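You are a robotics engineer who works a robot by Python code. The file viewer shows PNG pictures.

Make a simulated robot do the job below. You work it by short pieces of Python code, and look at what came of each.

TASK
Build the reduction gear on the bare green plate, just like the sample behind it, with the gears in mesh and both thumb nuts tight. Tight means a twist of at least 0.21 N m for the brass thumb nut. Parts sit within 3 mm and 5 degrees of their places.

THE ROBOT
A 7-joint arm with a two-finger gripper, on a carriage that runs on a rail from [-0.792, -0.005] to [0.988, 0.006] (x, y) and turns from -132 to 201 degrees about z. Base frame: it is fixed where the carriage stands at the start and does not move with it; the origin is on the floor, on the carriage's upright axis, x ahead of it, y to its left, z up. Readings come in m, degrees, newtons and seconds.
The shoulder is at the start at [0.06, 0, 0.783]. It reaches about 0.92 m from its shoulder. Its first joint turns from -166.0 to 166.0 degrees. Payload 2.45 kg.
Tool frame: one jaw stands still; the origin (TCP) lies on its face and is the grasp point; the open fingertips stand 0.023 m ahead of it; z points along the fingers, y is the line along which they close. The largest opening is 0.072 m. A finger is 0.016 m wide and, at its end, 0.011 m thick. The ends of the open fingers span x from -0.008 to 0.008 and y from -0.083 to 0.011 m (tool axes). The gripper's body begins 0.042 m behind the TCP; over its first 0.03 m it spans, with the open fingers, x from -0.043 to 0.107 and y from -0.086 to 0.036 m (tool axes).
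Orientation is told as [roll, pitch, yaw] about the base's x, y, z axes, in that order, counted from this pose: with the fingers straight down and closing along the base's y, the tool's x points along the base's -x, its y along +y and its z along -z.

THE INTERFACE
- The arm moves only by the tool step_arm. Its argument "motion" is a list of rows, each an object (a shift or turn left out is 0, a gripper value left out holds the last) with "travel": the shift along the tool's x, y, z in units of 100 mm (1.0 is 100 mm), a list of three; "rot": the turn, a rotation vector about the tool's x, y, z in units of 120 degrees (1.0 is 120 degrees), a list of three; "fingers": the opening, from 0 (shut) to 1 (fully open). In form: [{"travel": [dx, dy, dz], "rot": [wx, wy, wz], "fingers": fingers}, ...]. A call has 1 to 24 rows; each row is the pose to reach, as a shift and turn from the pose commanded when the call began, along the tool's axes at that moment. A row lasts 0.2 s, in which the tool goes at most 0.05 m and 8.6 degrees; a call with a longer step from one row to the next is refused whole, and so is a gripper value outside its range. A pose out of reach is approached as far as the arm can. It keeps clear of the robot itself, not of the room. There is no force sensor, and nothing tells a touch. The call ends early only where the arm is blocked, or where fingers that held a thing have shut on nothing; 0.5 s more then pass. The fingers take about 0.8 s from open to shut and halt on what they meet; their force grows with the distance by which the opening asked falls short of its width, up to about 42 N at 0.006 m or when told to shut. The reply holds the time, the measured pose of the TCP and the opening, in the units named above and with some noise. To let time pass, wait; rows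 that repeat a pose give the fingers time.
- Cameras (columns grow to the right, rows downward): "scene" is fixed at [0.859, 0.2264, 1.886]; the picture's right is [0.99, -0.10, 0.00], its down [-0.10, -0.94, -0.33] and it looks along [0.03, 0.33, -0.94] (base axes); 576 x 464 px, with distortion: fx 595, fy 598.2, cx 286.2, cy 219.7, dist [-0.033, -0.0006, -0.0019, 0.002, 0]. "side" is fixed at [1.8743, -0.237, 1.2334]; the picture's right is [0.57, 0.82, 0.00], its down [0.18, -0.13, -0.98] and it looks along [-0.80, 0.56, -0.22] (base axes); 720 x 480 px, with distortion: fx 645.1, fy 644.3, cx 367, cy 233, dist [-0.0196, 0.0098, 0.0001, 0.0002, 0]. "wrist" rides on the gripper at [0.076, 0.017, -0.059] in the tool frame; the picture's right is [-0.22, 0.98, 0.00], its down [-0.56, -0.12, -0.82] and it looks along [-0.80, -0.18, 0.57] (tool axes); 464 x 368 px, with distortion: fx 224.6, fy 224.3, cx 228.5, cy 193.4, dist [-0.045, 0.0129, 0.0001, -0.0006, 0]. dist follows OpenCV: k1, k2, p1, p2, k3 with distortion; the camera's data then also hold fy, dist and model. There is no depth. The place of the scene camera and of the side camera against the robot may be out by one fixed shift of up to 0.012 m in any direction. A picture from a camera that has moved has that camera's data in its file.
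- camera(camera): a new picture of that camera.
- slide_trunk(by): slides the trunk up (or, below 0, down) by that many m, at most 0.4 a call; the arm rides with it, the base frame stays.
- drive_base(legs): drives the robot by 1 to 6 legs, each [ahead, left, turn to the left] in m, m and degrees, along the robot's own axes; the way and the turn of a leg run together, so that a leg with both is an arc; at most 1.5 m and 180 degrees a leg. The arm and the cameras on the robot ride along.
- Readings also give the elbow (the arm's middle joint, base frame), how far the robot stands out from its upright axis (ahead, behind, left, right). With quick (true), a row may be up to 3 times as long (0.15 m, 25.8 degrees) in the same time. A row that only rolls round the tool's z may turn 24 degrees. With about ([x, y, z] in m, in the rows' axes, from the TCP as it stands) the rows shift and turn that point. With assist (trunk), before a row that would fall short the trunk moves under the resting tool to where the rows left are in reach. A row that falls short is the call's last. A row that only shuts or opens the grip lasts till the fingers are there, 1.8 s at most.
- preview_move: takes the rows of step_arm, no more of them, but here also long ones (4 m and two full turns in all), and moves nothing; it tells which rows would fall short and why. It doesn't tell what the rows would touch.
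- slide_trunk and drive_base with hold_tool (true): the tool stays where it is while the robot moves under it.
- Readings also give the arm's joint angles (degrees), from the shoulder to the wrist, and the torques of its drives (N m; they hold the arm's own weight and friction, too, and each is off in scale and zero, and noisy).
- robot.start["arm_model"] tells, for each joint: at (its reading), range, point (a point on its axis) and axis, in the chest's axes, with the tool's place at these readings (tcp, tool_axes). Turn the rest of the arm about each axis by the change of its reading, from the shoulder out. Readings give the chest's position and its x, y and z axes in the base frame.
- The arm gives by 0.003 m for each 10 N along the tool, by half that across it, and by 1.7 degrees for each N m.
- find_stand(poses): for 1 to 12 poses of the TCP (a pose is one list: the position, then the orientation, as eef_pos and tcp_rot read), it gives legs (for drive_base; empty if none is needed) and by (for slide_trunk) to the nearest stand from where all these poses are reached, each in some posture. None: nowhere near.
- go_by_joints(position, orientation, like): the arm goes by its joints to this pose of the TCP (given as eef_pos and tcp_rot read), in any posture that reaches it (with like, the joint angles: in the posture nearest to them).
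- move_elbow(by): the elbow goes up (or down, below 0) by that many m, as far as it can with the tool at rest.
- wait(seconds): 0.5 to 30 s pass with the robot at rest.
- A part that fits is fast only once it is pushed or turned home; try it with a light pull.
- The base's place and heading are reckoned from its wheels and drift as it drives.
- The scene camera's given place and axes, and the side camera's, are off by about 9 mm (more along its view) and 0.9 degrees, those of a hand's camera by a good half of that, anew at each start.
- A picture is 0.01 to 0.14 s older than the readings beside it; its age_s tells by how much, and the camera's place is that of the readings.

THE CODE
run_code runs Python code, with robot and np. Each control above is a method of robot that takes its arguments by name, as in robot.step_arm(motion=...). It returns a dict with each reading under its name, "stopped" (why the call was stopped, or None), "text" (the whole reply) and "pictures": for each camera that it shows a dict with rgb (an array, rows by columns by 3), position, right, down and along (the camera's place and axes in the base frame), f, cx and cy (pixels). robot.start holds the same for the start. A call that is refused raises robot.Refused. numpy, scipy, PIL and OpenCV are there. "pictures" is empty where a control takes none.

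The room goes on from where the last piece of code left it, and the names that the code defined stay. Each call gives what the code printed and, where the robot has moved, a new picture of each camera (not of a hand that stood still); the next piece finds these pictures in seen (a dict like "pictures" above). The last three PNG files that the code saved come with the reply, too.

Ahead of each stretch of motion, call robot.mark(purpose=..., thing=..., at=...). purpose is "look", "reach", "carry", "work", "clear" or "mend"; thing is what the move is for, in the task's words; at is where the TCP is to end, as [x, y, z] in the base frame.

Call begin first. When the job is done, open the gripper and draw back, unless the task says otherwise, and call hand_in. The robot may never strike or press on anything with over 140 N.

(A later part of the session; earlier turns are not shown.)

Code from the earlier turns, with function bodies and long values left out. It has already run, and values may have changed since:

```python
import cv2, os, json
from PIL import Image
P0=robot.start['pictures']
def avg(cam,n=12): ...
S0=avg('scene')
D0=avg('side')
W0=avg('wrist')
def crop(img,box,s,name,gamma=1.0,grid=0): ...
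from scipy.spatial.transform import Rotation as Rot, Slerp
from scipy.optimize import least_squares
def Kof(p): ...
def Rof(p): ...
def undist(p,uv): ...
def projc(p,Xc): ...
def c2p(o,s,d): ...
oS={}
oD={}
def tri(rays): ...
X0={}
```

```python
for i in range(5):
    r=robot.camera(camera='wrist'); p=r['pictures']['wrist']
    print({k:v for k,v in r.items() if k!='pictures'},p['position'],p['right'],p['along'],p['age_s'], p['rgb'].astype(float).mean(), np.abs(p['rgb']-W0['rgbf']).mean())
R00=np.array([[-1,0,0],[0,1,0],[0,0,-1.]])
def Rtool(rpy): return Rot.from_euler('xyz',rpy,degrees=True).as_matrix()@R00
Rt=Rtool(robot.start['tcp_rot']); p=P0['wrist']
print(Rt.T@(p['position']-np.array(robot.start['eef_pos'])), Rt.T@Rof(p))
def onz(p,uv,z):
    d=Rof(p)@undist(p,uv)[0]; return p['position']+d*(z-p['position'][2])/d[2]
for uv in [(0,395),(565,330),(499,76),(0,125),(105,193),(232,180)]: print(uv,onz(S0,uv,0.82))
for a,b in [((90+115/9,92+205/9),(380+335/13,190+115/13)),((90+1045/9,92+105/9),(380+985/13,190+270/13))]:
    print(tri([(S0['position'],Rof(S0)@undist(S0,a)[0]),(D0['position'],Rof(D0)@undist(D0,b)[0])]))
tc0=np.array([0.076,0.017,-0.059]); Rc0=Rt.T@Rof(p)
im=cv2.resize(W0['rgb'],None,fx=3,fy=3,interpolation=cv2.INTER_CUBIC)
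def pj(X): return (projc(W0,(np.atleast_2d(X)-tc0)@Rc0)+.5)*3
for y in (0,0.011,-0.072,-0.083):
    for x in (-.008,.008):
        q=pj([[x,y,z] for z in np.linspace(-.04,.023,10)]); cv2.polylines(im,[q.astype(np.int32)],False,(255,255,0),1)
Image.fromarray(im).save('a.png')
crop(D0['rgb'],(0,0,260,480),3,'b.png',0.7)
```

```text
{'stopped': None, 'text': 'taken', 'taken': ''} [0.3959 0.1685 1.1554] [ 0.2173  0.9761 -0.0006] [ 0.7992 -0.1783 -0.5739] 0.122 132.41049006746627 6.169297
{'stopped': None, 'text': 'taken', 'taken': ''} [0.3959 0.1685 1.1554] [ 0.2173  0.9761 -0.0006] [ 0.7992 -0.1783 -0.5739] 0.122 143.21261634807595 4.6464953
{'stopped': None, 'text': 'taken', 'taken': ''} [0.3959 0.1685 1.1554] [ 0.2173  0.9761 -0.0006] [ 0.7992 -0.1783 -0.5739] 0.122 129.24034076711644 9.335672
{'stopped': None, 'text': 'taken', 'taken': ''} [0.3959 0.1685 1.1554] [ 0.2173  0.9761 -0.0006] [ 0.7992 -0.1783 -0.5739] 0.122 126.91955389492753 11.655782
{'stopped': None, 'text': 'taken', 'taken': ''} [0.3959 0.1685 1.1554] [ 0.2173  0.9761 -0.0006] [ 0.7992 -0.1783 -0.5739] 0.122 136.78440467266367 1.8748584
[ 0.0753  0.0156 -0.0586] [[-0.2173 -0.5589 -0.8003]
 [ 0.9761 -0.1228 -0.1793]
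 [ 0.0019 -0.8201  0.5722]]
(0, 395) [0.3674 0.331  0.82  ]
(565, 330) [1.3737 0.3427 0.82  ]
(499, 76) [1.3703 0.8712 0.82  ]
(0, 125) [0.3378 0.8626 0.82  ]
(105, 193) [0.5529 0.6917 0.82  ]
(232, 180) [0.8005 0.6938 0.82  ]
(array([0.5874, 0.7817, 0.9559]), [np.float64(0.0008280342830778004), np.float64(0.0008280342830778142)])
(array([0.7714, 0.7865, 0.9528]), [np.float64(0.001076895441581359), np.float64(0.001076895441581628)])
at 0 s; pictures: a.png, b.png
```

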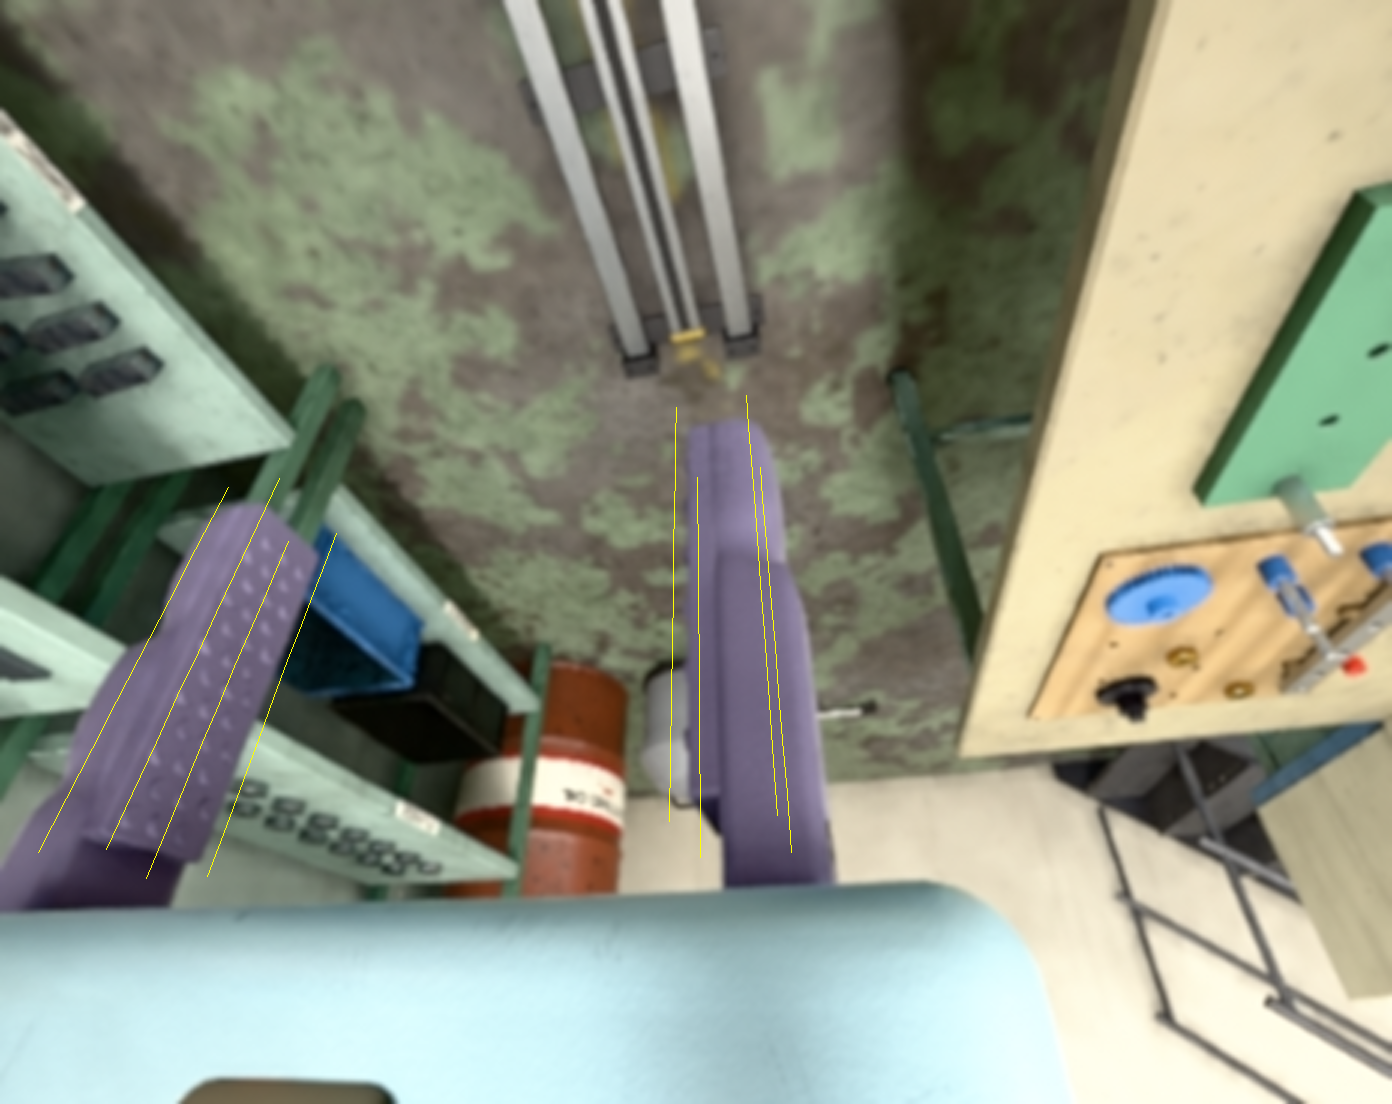

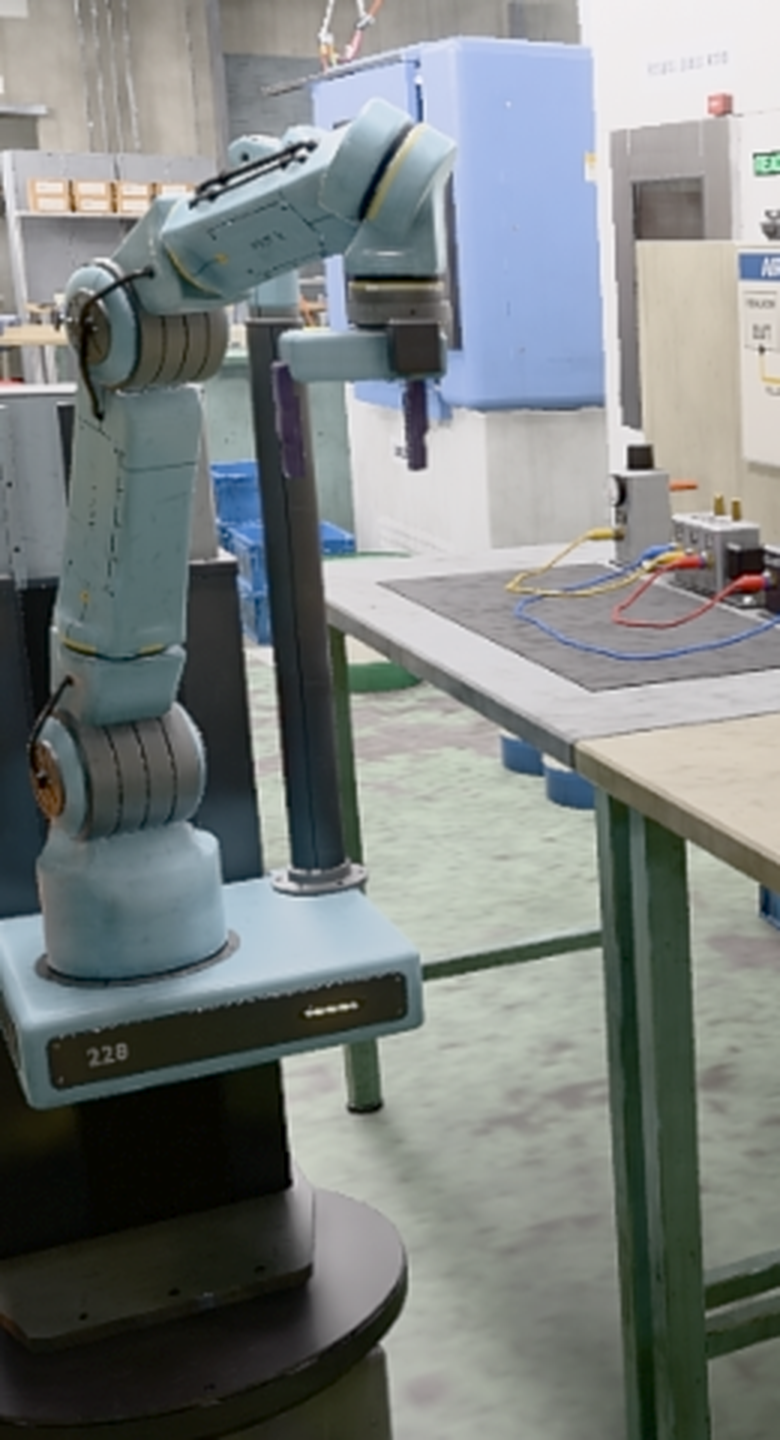

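```python
AM=robot.start['arm_model']
def fk(q,full=False):
    R=np.eye(3);t=np.zeros(3);pts=[];axs=[]
    for i in range(7):
        a=np.array(AM['axis'][i]);a=a/np.linalg.norm(a);p=np.array(AM['point'][i])
        pts.append(R@p+t);axs.append(R@a)
        Ri=Rot.from_rotvec(a*np.radians(q[i]-AM['at'][i])).as_matrix();ti=p-Ri@p
        t=R@ti+t;R=R@Ri
    P=R@np.array(AM['tcp'])+t;Rr=R@np.array(AM['tool_axes']).T
    return (P,Rr,np.array(pts),np.array(axs)) if full else (P,Rr)
for z in (0.58,0.6,0.614):
    print(z,[onz(D0,(u/3,v/3),z) for u,v in [(137,955),(20,1040),(418,950),(318,878)]])
for z in (0.75,0.85): print('right bench',[onz(W0,(u/3,v/3),z) for u,v in [(290,440),(0,110),(340,490),(535,710)]])
print('legs',onz(W0,(325/3,372/3),0),onz(W0,(900/3,378/3),0),onz(S0,(96,400),0),onz(S0,(438,360),0))
poses=[[1.109,0.777,0.865,0,0,90],[0.637,0.5,0.92,0,0,0],[0.964,0.464,0.87,0,0,90],[1.186,0.62,0.85,0,0,90],[1.153,0.72,0.85,0,0,90],[1.109,0.777,0.95,0,0,90]]
print(robot.find_stand(poses=poses))
print(robot.find_stand(poses=poses[1:4]))
```

```text
0.58 [array([-0.116 ,  0.0068,  0.58  ]), array([ 0.0586, -0.1132,  0.58  ]), array([0.0252, 0.2366, 0.58  ]), array([-0.2689,  0.212 ,  0.58  ])]
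0.6 [array([-0.0551, -0.0006,  0.6   ]), array([ 0.1141, -0.117 ,  0.6   ]), array([0.0818, 0.2221, 0.6   ]), array([-0.2033,  0.1983,  0.6   ])]
0.614 [array([-0.0124, -0.0059,  0.614 ]), array([ 0.153 , -0.1197,  0.614 ]), array([0.1215, 0.212 , 0.614 ]), array([-0.1574,  0.1887,  0.614 ])]
right bench [array([ 0.6951, -0.2297,  0.75  ]), array([ 0.4523, -0.2199,  0.75  ]), array([ 0.7575, -0.2267,  0.75  ]), array([ 1.2345, -0.2426,  0.75  ])]
right bench [array([ 0.6213, -0.1315,  0.85  ]), array([ 0.4384, -0.1241,  0.85  ]), array([ 0.6683, -0.1292,  0.85  ]), array([ 1.0277, -0.1412,  0.85  ])]
legs [ 1.0984 -0.7622  0.    ] [1.3782 0.4115 0.    ] [0.2873 0.3695 0.    ] [1.3499 0.3836 0.    ]
{'stopped': None, 'text': 'legs: None\nby: None', 'legs': None, 'by': None, 'pictures': {}}
{'stopped': None, 'text': 'legs: [[0.8942, 0.0053, 0.0], [0.0, 0.0, 15.0]]\nby: 0.2', 'legs': [[0.8942, 0.0053, 0.0], [0.0, 0.0, 15.0]], 'by': 0.2, 'pictures': {}}
at 0 s; pictures: scene, wrist, side
```

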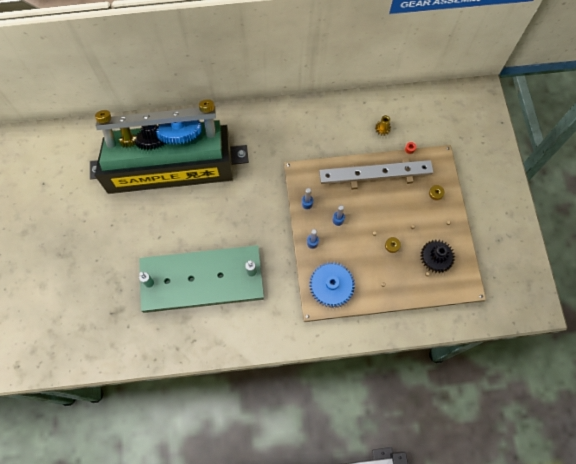

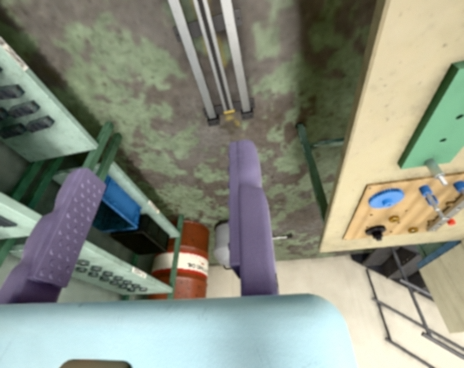

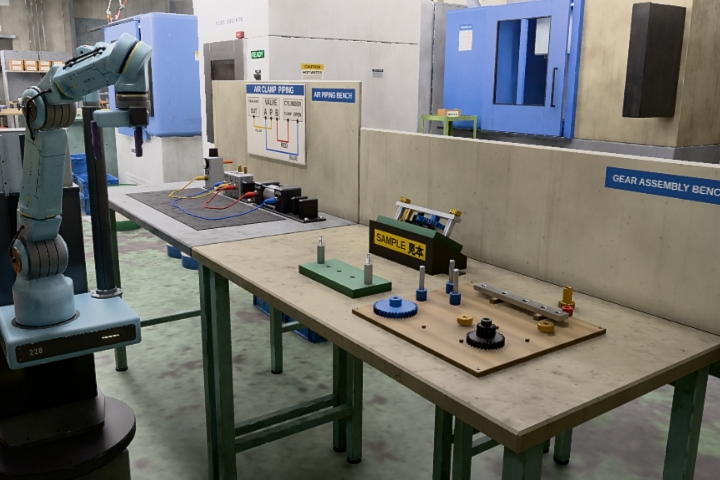

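```python
def rpy_of(R): return Rot.from_matrix(R@R00.T).as_euler('xyz',degrees=True)
def Ryt(yaw,tilt=0): # tilt>0: fingers lean toward tool -x (away from the camera side)
    return Rot.from_euler('z',yaw,degrees=True).as_matrix()@R00@Rot.from_euler('y',-tilt,degrees=True).as_matrix()
def ps(p,yaw,tilt=0): return [float(x) for x in list(p)+list(rpy_of(Ryt(yaw,tilt)))]
for t in (0,5,10,15,20):
    print(t,Ryt(80,t)[:,2],robot.find_stand(poses=[ps([1.102,0.777,0.86],80,t),ps([1.102,0.777,0.92],80,t)])['text'].replace('\n',' '))
print('red',robot.find_stand(poses=[ps([1.145,0.721,0.85],80,0)])['text'])
print('all',robot.find_stand(poses=[ps([1.102,0.777,0.86],80,15),ps([1.145,0.721,0.85],80,0),ps([0.637,0.5,0.92],0),ps([0.637,0.5,0.92],170),ps([0.964,0.464,0.87],90)])['text'])
q=np.array(AM['at'])
for q4 in (2,5,10,15,20,25,30,40,50):
    q[3]=q4;P,R,pts,ax=fk(q,True);print(q4,np.linalg.norm(pts[5]-pts[1]))
```

```text
0 [ 0.  0. -1.] legs: None by: None
5 [ 0.0151  0.0858 -0.9962] legs: None by: None
10 [ 0.0302  0.171  -0.9848] legs: [[0.985, 0.0059, 0.0], [0.0, 0.0, 60.0]] by: 0.3
15 [ 0.0449  0.2549 -0.9659] legs: [[0.985, 0.0059, 0.0], [0.0, 0.0, 60.0]] by: 0.3
20 [ 0.0594  0.3368 -0.9397] legs: [[0.985, 0.0059, 0.0], [0.0, 0.0, 60.0]] by: 0.2
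red legs: [[0.985, 0.0059, 0.0], [0.0, 0.0, 30.0]]
by: 0.2
all legs: [[0.9692, 0.0058, 0.0], [0.0, 0.0, 60.0]]
by: 0.2
2 0.7311804727800407
5 0.7326082736798163
10 0.7338856502981089
15 0.7337832129508377
20 0.7323011638379862
25 0.7294424288128367
30 0.725212653989526
40 0.7126761291271001
50 0.6947908490429378
at 0 s; pictures: scene, wrist, side
```

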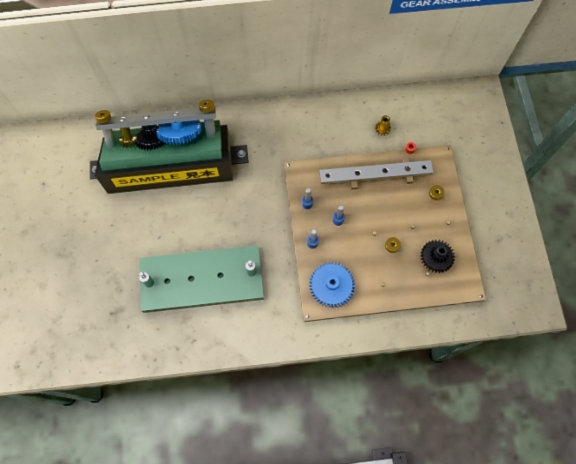

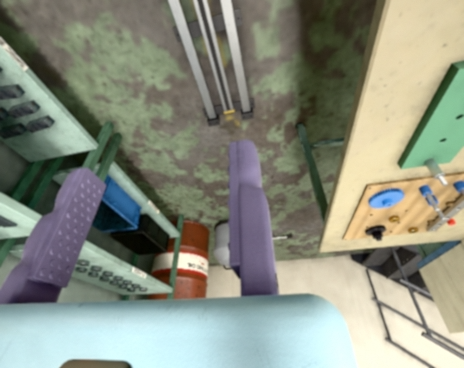

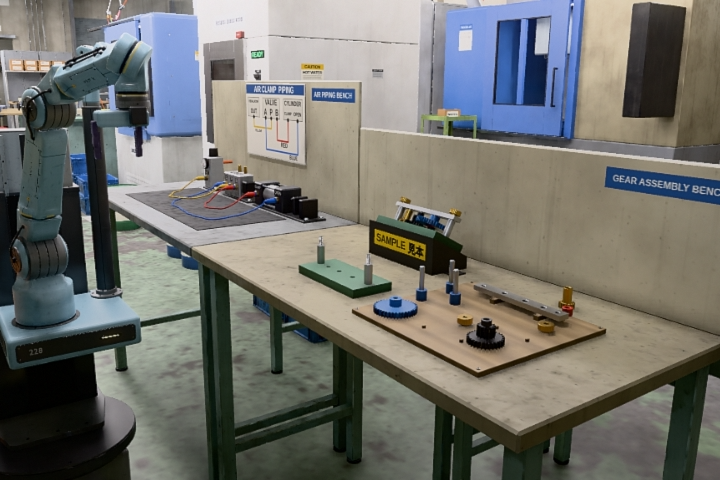

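```python
LOG=[]
robot.mark(purpose='reach',thing='first shaft',at=[0.955,0.50,1.097])
r=robot.drive_base(legs=[[0.978,0.0059,0],[0,0,75]]);LOG.append(r);print(r['text'])
```

```text
time: 8.3
eef_pos: [0.918, 0.5004, 1.0957]
tcp_rot: [0.0, -0.1, 77.0]
gripper_width: 0.072
joint angles: [-12.9, 13.6, 10.5, 63.8, -48.8, 128.9, -23.8]
joint torques: [-0.03, -15.01, -1.08, -7.5, -0.06, -0.01, 0.04]
elbow: [0.9672, 0.2008, 1.1712]
trunk travel left (down, up): [-0.266, 0.324]
robot x, y, heading: [0.961, 0.0043, 76.9]
stands out: [0.531, 0.574, 1.937, 0.259]
chest position: [0.9604, 0.0069, 0.7832]
chest axes: [[0.226, 0.9741, 0.0], [-0.9741, 0.226, 0.0], [0.0, 0.0, 1.0]]
at 8 s; pictures: scene, wrist, side
```

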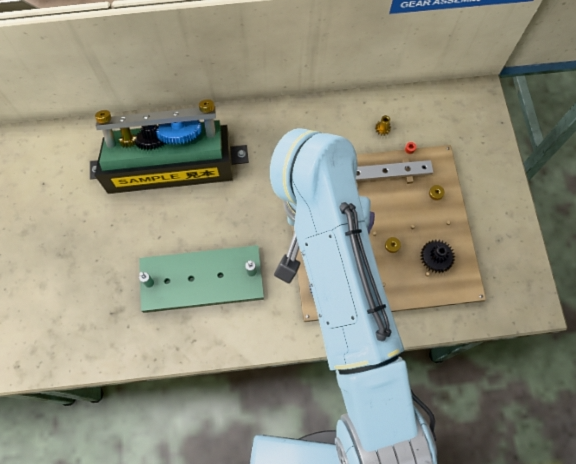

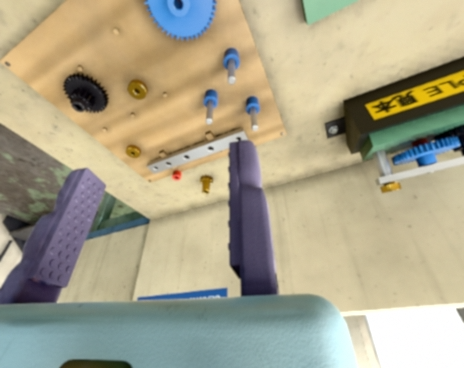

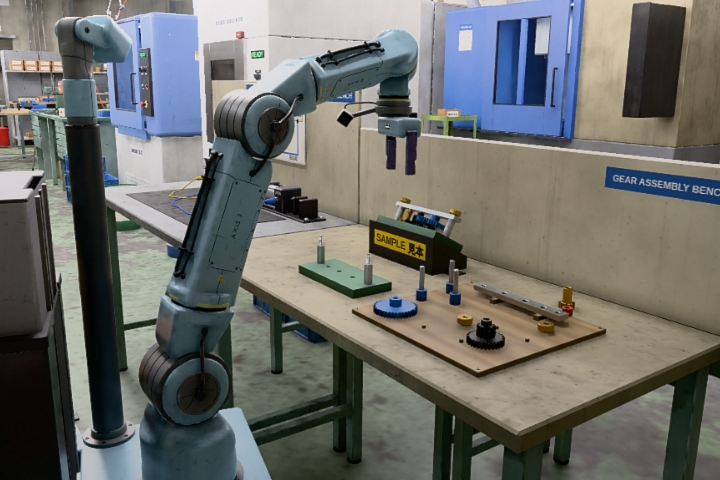

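```python
VIEWS=[]
def view(r,n=6,side=True):
    w=avg('wrist',n); w['rd']={k:v for k,v in r.items() if k!='pictures'}; w.pop('r')
    if side: w['side']=avg('side',4)['rgb']
    VIEWS.append(w); return len(VIEWS)-1
def camrel(w):
    rd=w['rd'];Rt=Rtool(rd['tcp_rot']);return Rt.T@(w['position']-np.array(rd['eef_pos'])),Rt.T@Rof(w)
i=view(r);print(camrel(VIEWS[i]))
robot.mark(purpose='reach',thing='first shaft',at=[0.918,0.50,1.096])
r=robot.slide_trunk(by=0.21,hold_tool=True);LOG.append(r);print(r['text'])
i=view(r);print(camrel(VIEWS[i]),VIEWS[0]['position'],VIEWS[1]['position'])
crop(VIEWS[1]['rgb'],(0,0,330,220),4,'a.png',0.9)
crop(VIEWS[1]['rgb'],(320,50,464,210),7,'b.png',0.7)
```

```text
(array([ 0.0757,  0.0171, -0.0588]), array([[-0.2189, -0.5602, -0.7989],
       [ 0.9757, -0.1253, -0.1795],
       [ 0.0004, -0.8188,  0.574 ]]))
time: 11.9
eef_pos: [0.9191, 0.501, 1.0956]
tcp_rot: [0.1, -0.1, 76.9]
gripper_width: 0.072
joint angles: [-11.5, 13.3, 10.6, 101.9, -24.2, 76.7, 1.3]
joint torques: [-0.33, -15.27, -0.85, -7.88, -0.22, 0.17, 0.02]
elbow: [0.968, 0.1954, 1.3802]
trunk travel left (down, up): [-0.476, 0.114]
robot x, y, heading: [0.961, 0.0043, 76.9]
stands out: [0.523, 0.575, 1.937, 0.259]
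chest position: [0.9598, 0.0054, 0.9931]
chest axes: [[0.227, 0.9739, -0.0001], [-0.9739, 0.227, 0.0], [0.0, 0.0001, 1.0]]
(array([ 0.0773,  0.0162, -0.058 ]), array([[-0.2172, -0.562 , -0.7981],
       [ 0.9761, -0.1245, -0.178 ],
       [ 0.0006, -0.8177,  0.5756]])) [0.8843 0.4304 1.1544] [0.8859 0.4293 1.1535]
at 12 s; pictures: scene, wrist, side, a.png, b.png
```

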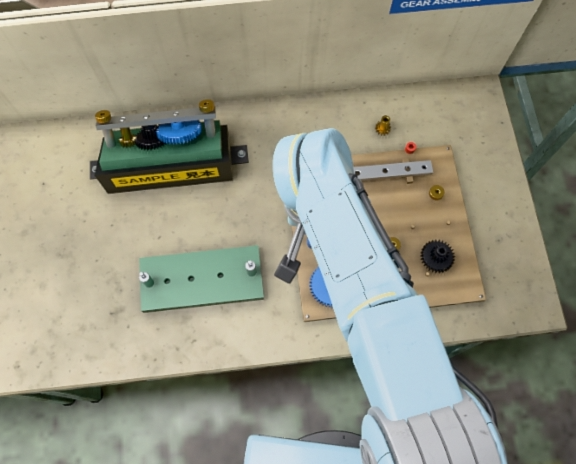

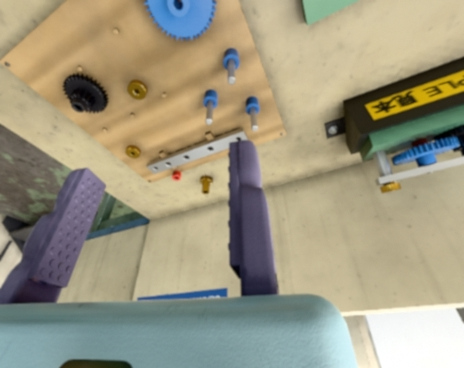

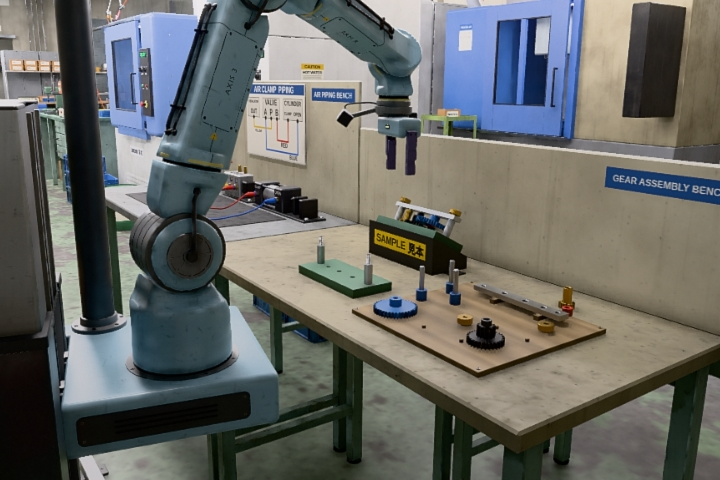

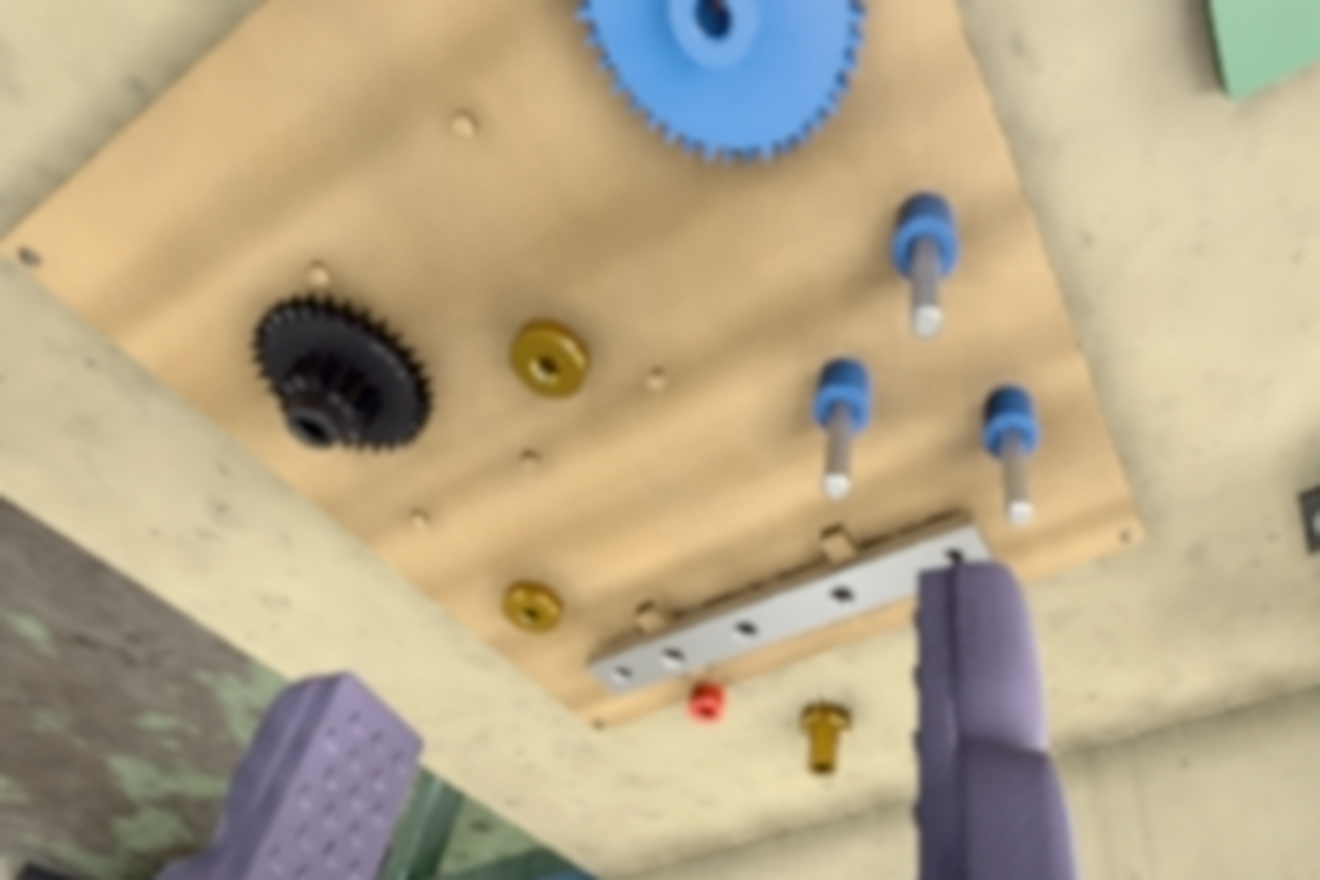

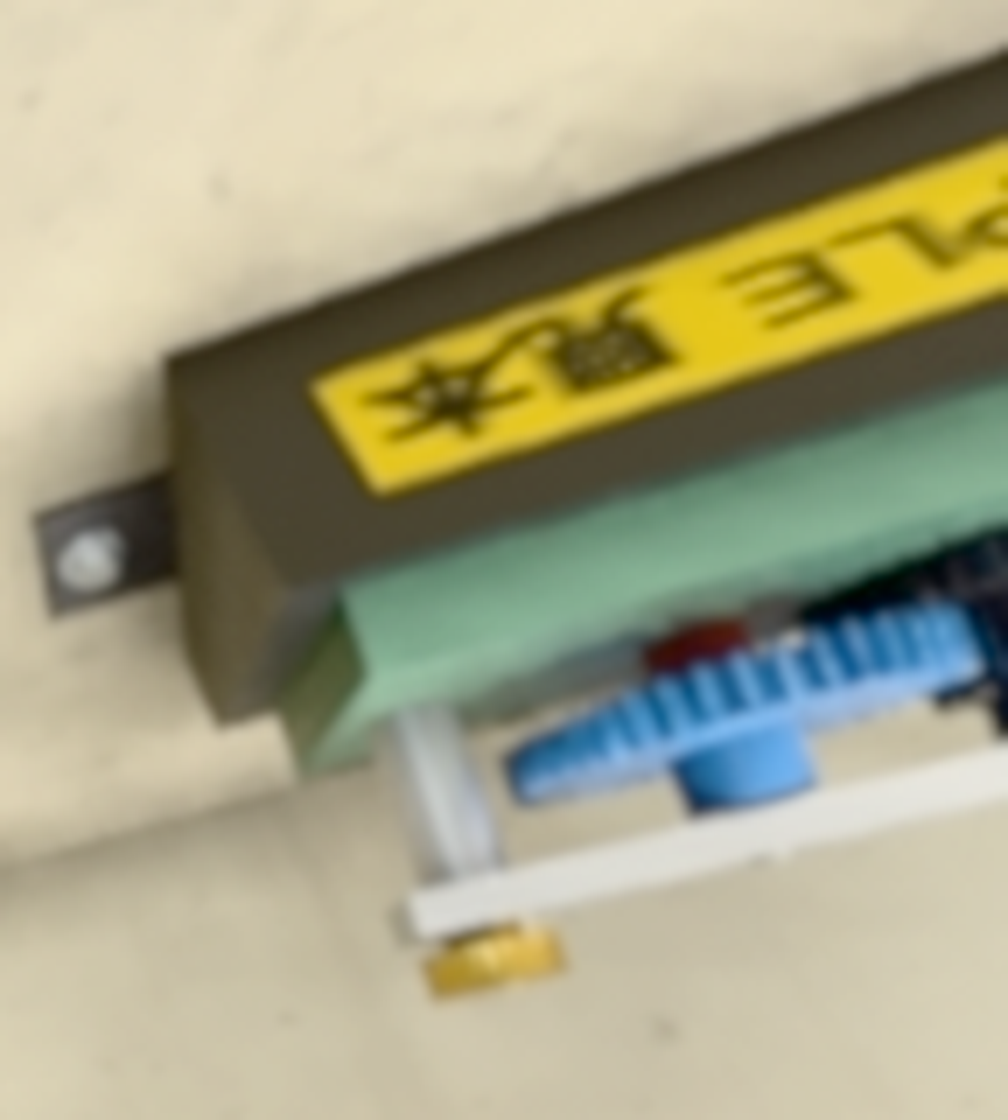

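```python
OBS={} # view index -> {name: uv}
OBS[1]=c2p((0,0),4,dict(blue=(714,17),peg1=(463,125),peg3=(318,273),peg2=(419,519),tFR=(28,256),black=(312,428),nut1=(545,363),nut2=(530,611),s1=(928,320),s2=(836,486),s3=(1020,512),b2=(841,594),b3=(745,629),b4=(671,657),b5=(621,674),red=(706,709),pin=(822,767),tBL=(1127,537),tBR=(599,723),BR=(1231,98)))
Rc0=Rot.from_matrix([camrel(w)[1] for w in VIEWS]+[Rc0]).mean().as_matrix()
def toolpose(w):
    rd=w['rd'];R1=Rtool(rd['tcp_rot']);R2=Rof(w)@Rc0.T
    R=Rot.from_matrix([R1,R2]).mean().as_matrix()
    return (np.array(rd['eef_pos'])+w['position']-R@tc0)/2,R
rv=lambda v:Rot.from_rotvec(v).as_matrix()
LEVEL=[['h1','h2','h3','BL','BR','FR','FL'],['tBL','tBR','tFR','tFL'],['pLs','pRs'],['pLt','pRt'],['s1','s2','s3'],['b1','b2','b3','b4','b5'],['nut1','nut2']]
VERT=[('pLs','pLt'),('pRs','pRt')]
TOOLOBS=[] # (tool point, uv, sigma px)
def BA(verbose=True):
    global LM,tc,Rc,CAMS,VP
    names=list(X0);vs=sorted(OBS);n=len(names);ix={k:i for i,k in enumerate(names)}
    tp={v:VIEWS[v].get('pose') or toolpose(VIEWS[v]) for v in vs}
    RS,RD=Rof(S0),Rof(D0)
    def unpack(x):
        cams={'scene':(S0['position']+x[0:3],rv(x[3:6])@RS),'side':(D0['position']+x[6:9],rv(x[9:12])@RD)}
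        t=tc0+x[12:15];R=rv(x[15:18])@Rc0;L=x[18:18+3*n].reshape(-1,3);d=x[18+3*n:].reshape(-1,6)
        vp={v:(tp[v][0]+d[j,:3],rv(d[j,3:])@tp[v][1]) for j,v in enumerate(vs)}
        return cams,t,R,L,d,vp
    def res(x,rep=False):
        cams,t,R,L,d,vp=unpack(x);out=[]
        def add(tag,p,C,Rm,o,s):
            ks=list(o);e=projc(p,(L[[ix[k] for k in ks]]-C)@Rm)-np.array([o[k] for k in ks]);out.append(e.ravel()/s)
            if rep: print(tag,'rms %.2f'%np.sqrt((e**2).mean()),{k:np.round(a,1).tolist() for k,a in zip(ks,e) if np.abs(a).max()>0.6})
        add('scene',S0,*cams['scene'],oS,.2);add('side',D0,*cams['side'],oD,.2)
        for v in vs: add(v,W0,vp[v][0]+vp[v][1]@t,vp[v][1]@R,OBS[v],.3)
        out+=[x[0:3]/.04,x[3:6]/.03,x[6:9]/.04,x[9:12]/.03,x[12:15]/.003,x[15:18]/.006,d[:,:3].ravel()/.0004,d[:,3:].ravel()/.001]
        for g in LEVEL:
            z=L[[ix[k] for k in g],2];out.append((z-z.mean())/.0001)
        for a,b in VERT: out.append((L[ix[a],:2]-L[ix[b],:2])/.0001)
        for X,uv,s in TOOLOBS:
            e=(projc(W0,(np.array(X)-t)@R)[0]-uv);out.append(e/s)
            if rep and np.abs(e).max()>.6: print('tool',X,e)
        return np.concatenate(out)
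    x=np.r_[np.zeros(18),np.array([X0[k] for k in names]).ravel(),np.zeros(6*len(vs))]
    s=least_squares(res,x,x_scale=.001,method='lm');s=least_squares(res,s.x,x_scale=.001,loss='soft_l1',f_scale=2,max_nfev=15)
    CAMS,tc,Rc,L,d,VP=unpack(s.x);LM={k:L[ix[k]].copy() for k in names}
    sd=np.sqrt(np.diag(np.linalg.inv(s.jac.T@s.jac)))
    if verbose: res(s.x,True)
    print('tc',tc*1000,'+-',sd[12:15]*1000,'rot',np.degrees(s.x[15:18]),'+-',np.degrees(sd[15:18]))
    return s
s=BA()
for k in ['s1','s2','s3','h1','h2','h3','pLs','pRs','pLt','blue','black','pin','red','nut1','nut2','b1','b5','tBL']: print(k,LM[k])
print(CAMS['scene'][0],CAMS['side'][0])
crop(VIEWS[1]['rgb'],(10,150,130,310),8,'a.png',0.8)
```

```text
scene rms 0.13 {}
side rms 0.11 {}
1 rms 0.24 {}
tc [ 76.0049  16.9867 -58.9712] +- [2.9853 2.9887 2.9862] rot [-0.1759  0.4088 -0.0308] +- [0.1674 0.1585 0.3268]
s1 [0.9419 0.5572 0.8862]
s2 [0.9963 0.5968 0.8862]
s3 [0.9417 0.6365 0.8861]
h1 [0.6671 0.5118 0.8268]
h2 [0.7115 0.5119 0.8268]
h3 [0.7653 0.5122 0.8268]
pLs [0.6348 0.5121 0.8691]
pRs [0.8235 0.5124 0.8691]
pLt [0.6348 0.5121 0.892 ]
blue [0.9672 0.4734 0.8444]
black [1.1698 0.5052 0.8587]
pin [1.1153 0.7859 0.8488]
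red [1.1593 0.7297 0.8316]
nut1 [1.0902 0.5344 0.832 ]
nut2 [1.1921 0.6294 0.832 ]
b1 [0.9872 0.684  0.837 ]
b5 [1.176  0.6806 0.8371]
tBL [0.9145 0.7229 0.8184]
[0.8595 0.2256 1.8898] [ 1.8718 -0.2348  1.2347]
at 12 s; pictures: a.png
```

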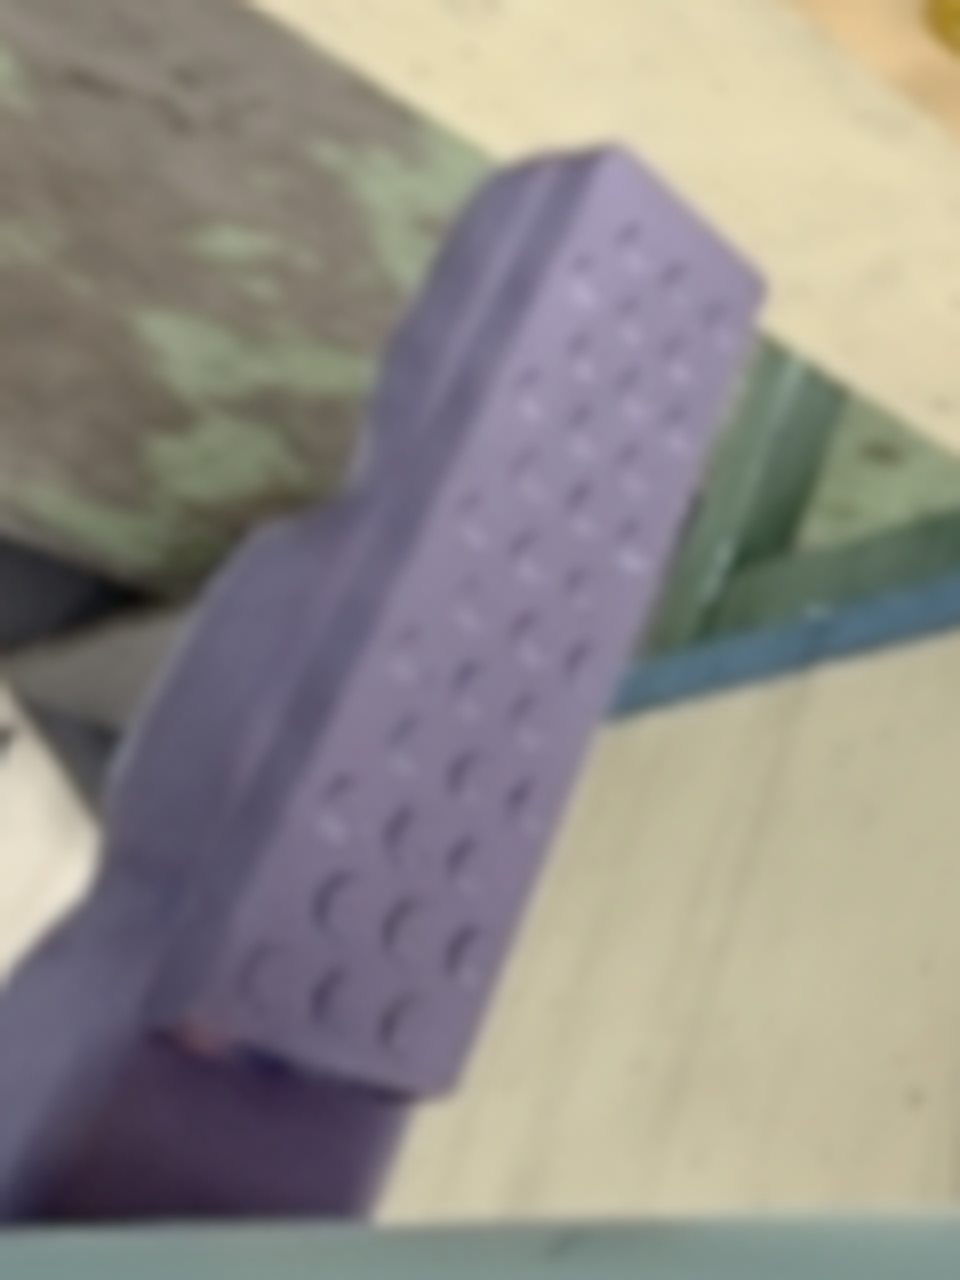

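```python
a=Image.fromarray(VIEWS[1]['rgb']).crop((215,130,285,300)).resize((560,1360),Image.LANCZOS)
b=Image.fromarray(W0['rgb']).crop((215,130,285,300)).resize((560,1360),Image.LANCZOS)
Image.fromarray((255*(np.hstack([a,b])/255.)**.8).astype(np.uint8)).save('a.png')
pad=c2p((10,150),8,dict(tn=(620,141),tf=(770,283),bn=(207,1045),bf=(453,1100)))
for k,uv in pad.items():
    d=Rc@undist(W0,uv)[0];print(k,(tc+d*(-0.072-tc[1])/d[1])*1000)
```

```text
tn [  9.3991 -72.      17.6914]
tf [ -5.6725 -72.      17.5343]
bn [  8.4887 -72.     -38.0985]
bf [ -5.7254 -72.     -37.3398]
at 12 s; pictures: a.png
```

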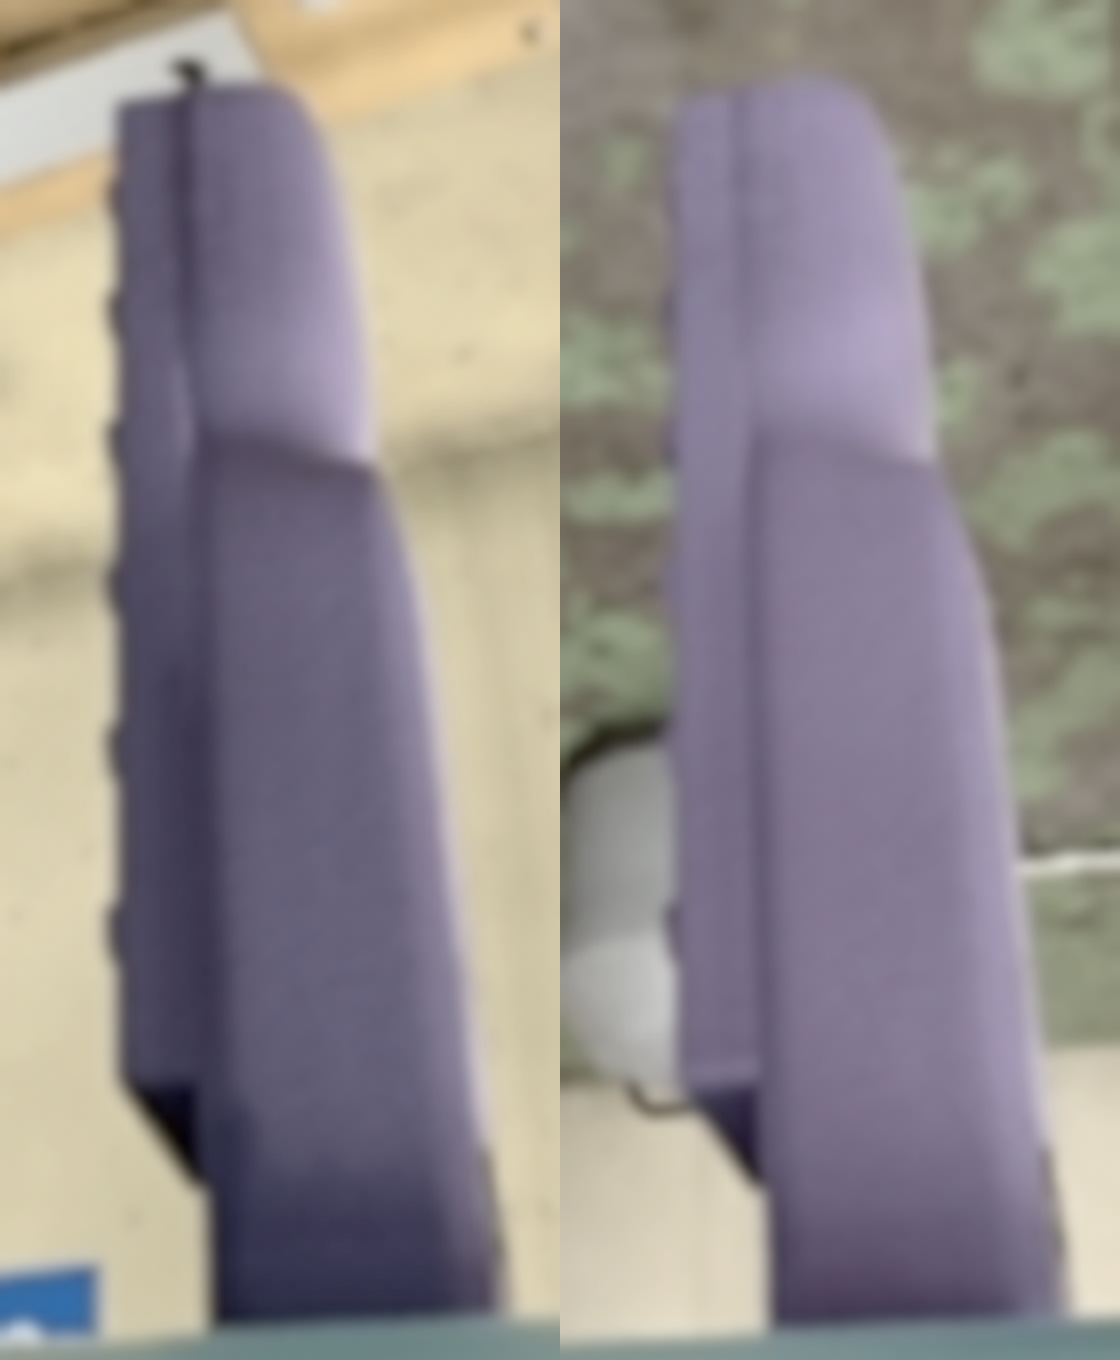

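```python
fpad=c2p((215,130),8,dict(tn=(117,101),bn=(122,1078)))
def padres(x,e=0.0002):
    t=x[:3];R=rv(x[5:8])@Rc;a,zb=x[3:5];zt=.0228
    pts=[(a,-.072-e,zt),(-a,-.072-e,zt),(a,-.072-e,zb),(-a,-.072-e,zb),(a,e,zt),(a,e,zb)]
    uv=[pad['tn'],pad['tf'],pad['bn'],pad['bf'],fpad['tn'],fpad['bn']]
    w=np.array([1,1,.3,.6,1,.7])[:,None]
    return np.r_[((projc(W0,(np.array(pts)-t)@R)-uv)*w).ravel()/.3,x[5:8]/.004]
for e in (0,0.0003):
    s=least_squares(padres,np.r_[tc,.0075,-.033,0,0,0],x_scale=.001,args=(e,));print(s.x[:5]*1000,np.degrees(s.x[5:]),s.fun)
```

```text
[ 71.7144  13.8328 -51.629    7.2492 -30.3971] [-0.2057  0.0297  0.0013] [ 0.0803  0.7095  0.0269 -0.3588 -0.7534 -2.6215  0.2879  0.0859 -0.4074 -0.2995  0.4094  0.8349 -0.8975  0.1295  0.0055]
[ 72.312   14.248  -52.2493   7.3096 -30.8404] [-0.2057  0.0297  0.0013] [ 0.0803  0.7095  0.0269 -0.3588 -0.7534 -2.6215  0.2879  0.0859 -0.4074 -0.2995  0.4094  0.8349 -0.8975  0.1295  0.0055]
at 12 s; pictures: none, as the robot has not moved
```

```python
a_,zb_,zt_,e_=.0073,-.0306,.0228,.00015
TOOLOBS=[((a_,-.072-e_,zt_),pad['tn'],.4),((-a_,-.072-e_,zt_),pad['tf'],.4),((-a_,-.072-e_,zb_),pad['bf'],.8),((a_,e_,zt_),fpad['tn'],.4),((a_,e_,zb_),fpad['bn'],.8)]
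s=BA()
for k in ['s1','s2','s3','h1','h2','h3','pLs','pRs','pLt','tBL']: print(k,LM[k])
def pjw(X,pose): return projc(W0,(np.atleast_2d(X)-(pose[0]+pose[1]@tc))@(pose[1]@Rc))
def pjt(X): return projc(W0,(np.atleast_2d(X)-tc)@Rc)
def pjd(X): return projc(D0,(np.atleast_2d(X)-CAMS['side'][0])@CAMS['side'][1])
def pjs(X): return projc(S0,(np.atleast_2d(X)-CAMS['scene'][0])@CAMS['scene'][1])
def show(img,box,s,name=None,curves=(),pts=(),gamma=.85):
    box=[int(b) for b in box]
    img=(255*(img/255.)**gamma).astype(np.uint8)
    im=Image.fromarray(img).crop(box); im=np.array(im.resize((im.width*s,im.height*s),Image.LANCZOS))
    f=lambda q:np.round((np.atleast_2d(q)+.5-np.array(box[:2]))*s*16-8).clip(-1e6,1e6).astype(np.int32)
    for c in curves: cv2.polylines(im,[f(c)],False,(255,0,0),1,cv2.LINE_AA,4)
    for c in pts:
        for q in f(c): cv2.drawMarker(im,(int(q[0]/16+.5),int(q[1]/16+.5)),(255,0,0),cv2.MARKER_CROSS,9,1)
    if name: Image.fromarray(im).save(name)
    return im
def circ(c,r,n=48):
    t=np.linspace(0,2*np.pi,n+1);return np.array(c)+r*np.c_[np.cos(t),np.sin(t),0*t]
P,R=VP[1];cv=[]
for y0,y1 in((0,.011),(-.083,-.072)):
    cv.append(pjd(P+np.array([[-.008,y0,.023],[.008,y0,.023],[.008,y1,.023],[-.008,y1,.023],[-.008,y0,.023]])@R.T))
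show(VIEWS[1]['side'],(325,85,435,190),10,'a.png',cv,[pjd(P+R@tc),pjd(P),pjd(P+R@[0,0,-.042])],.6)
```

```text
scene rms 0.13 {}
side rms 0.11 {}
1 rms 0.24 {}
tc [ 72.0568  14.1408 -51.8557] +- [0.381  0.3033 0.2876] rot [-0.2767  0.43   -0.0558] +- [0.1194 0.1442 0.1884]
s1 [0.9453 0.5609 0.8779]
s2 [0.9998 0.6006 0.8779]
s3 [0.945  0.6405 0.8779]
h1 [0.6695 0.5155 0.8184]
h2 [0.714  0.5155 0.8184]
h3 [0.768  0.5159 0.8184]
pLs [0.6371 0.5157 0.8608]
pRs [0.8265 0.516  0.8608]
pLt [0.6371 0.5158 0.8838]
tBL [0.9176 0.7273 0.8099]
at 12 s; pictures: a.png
```

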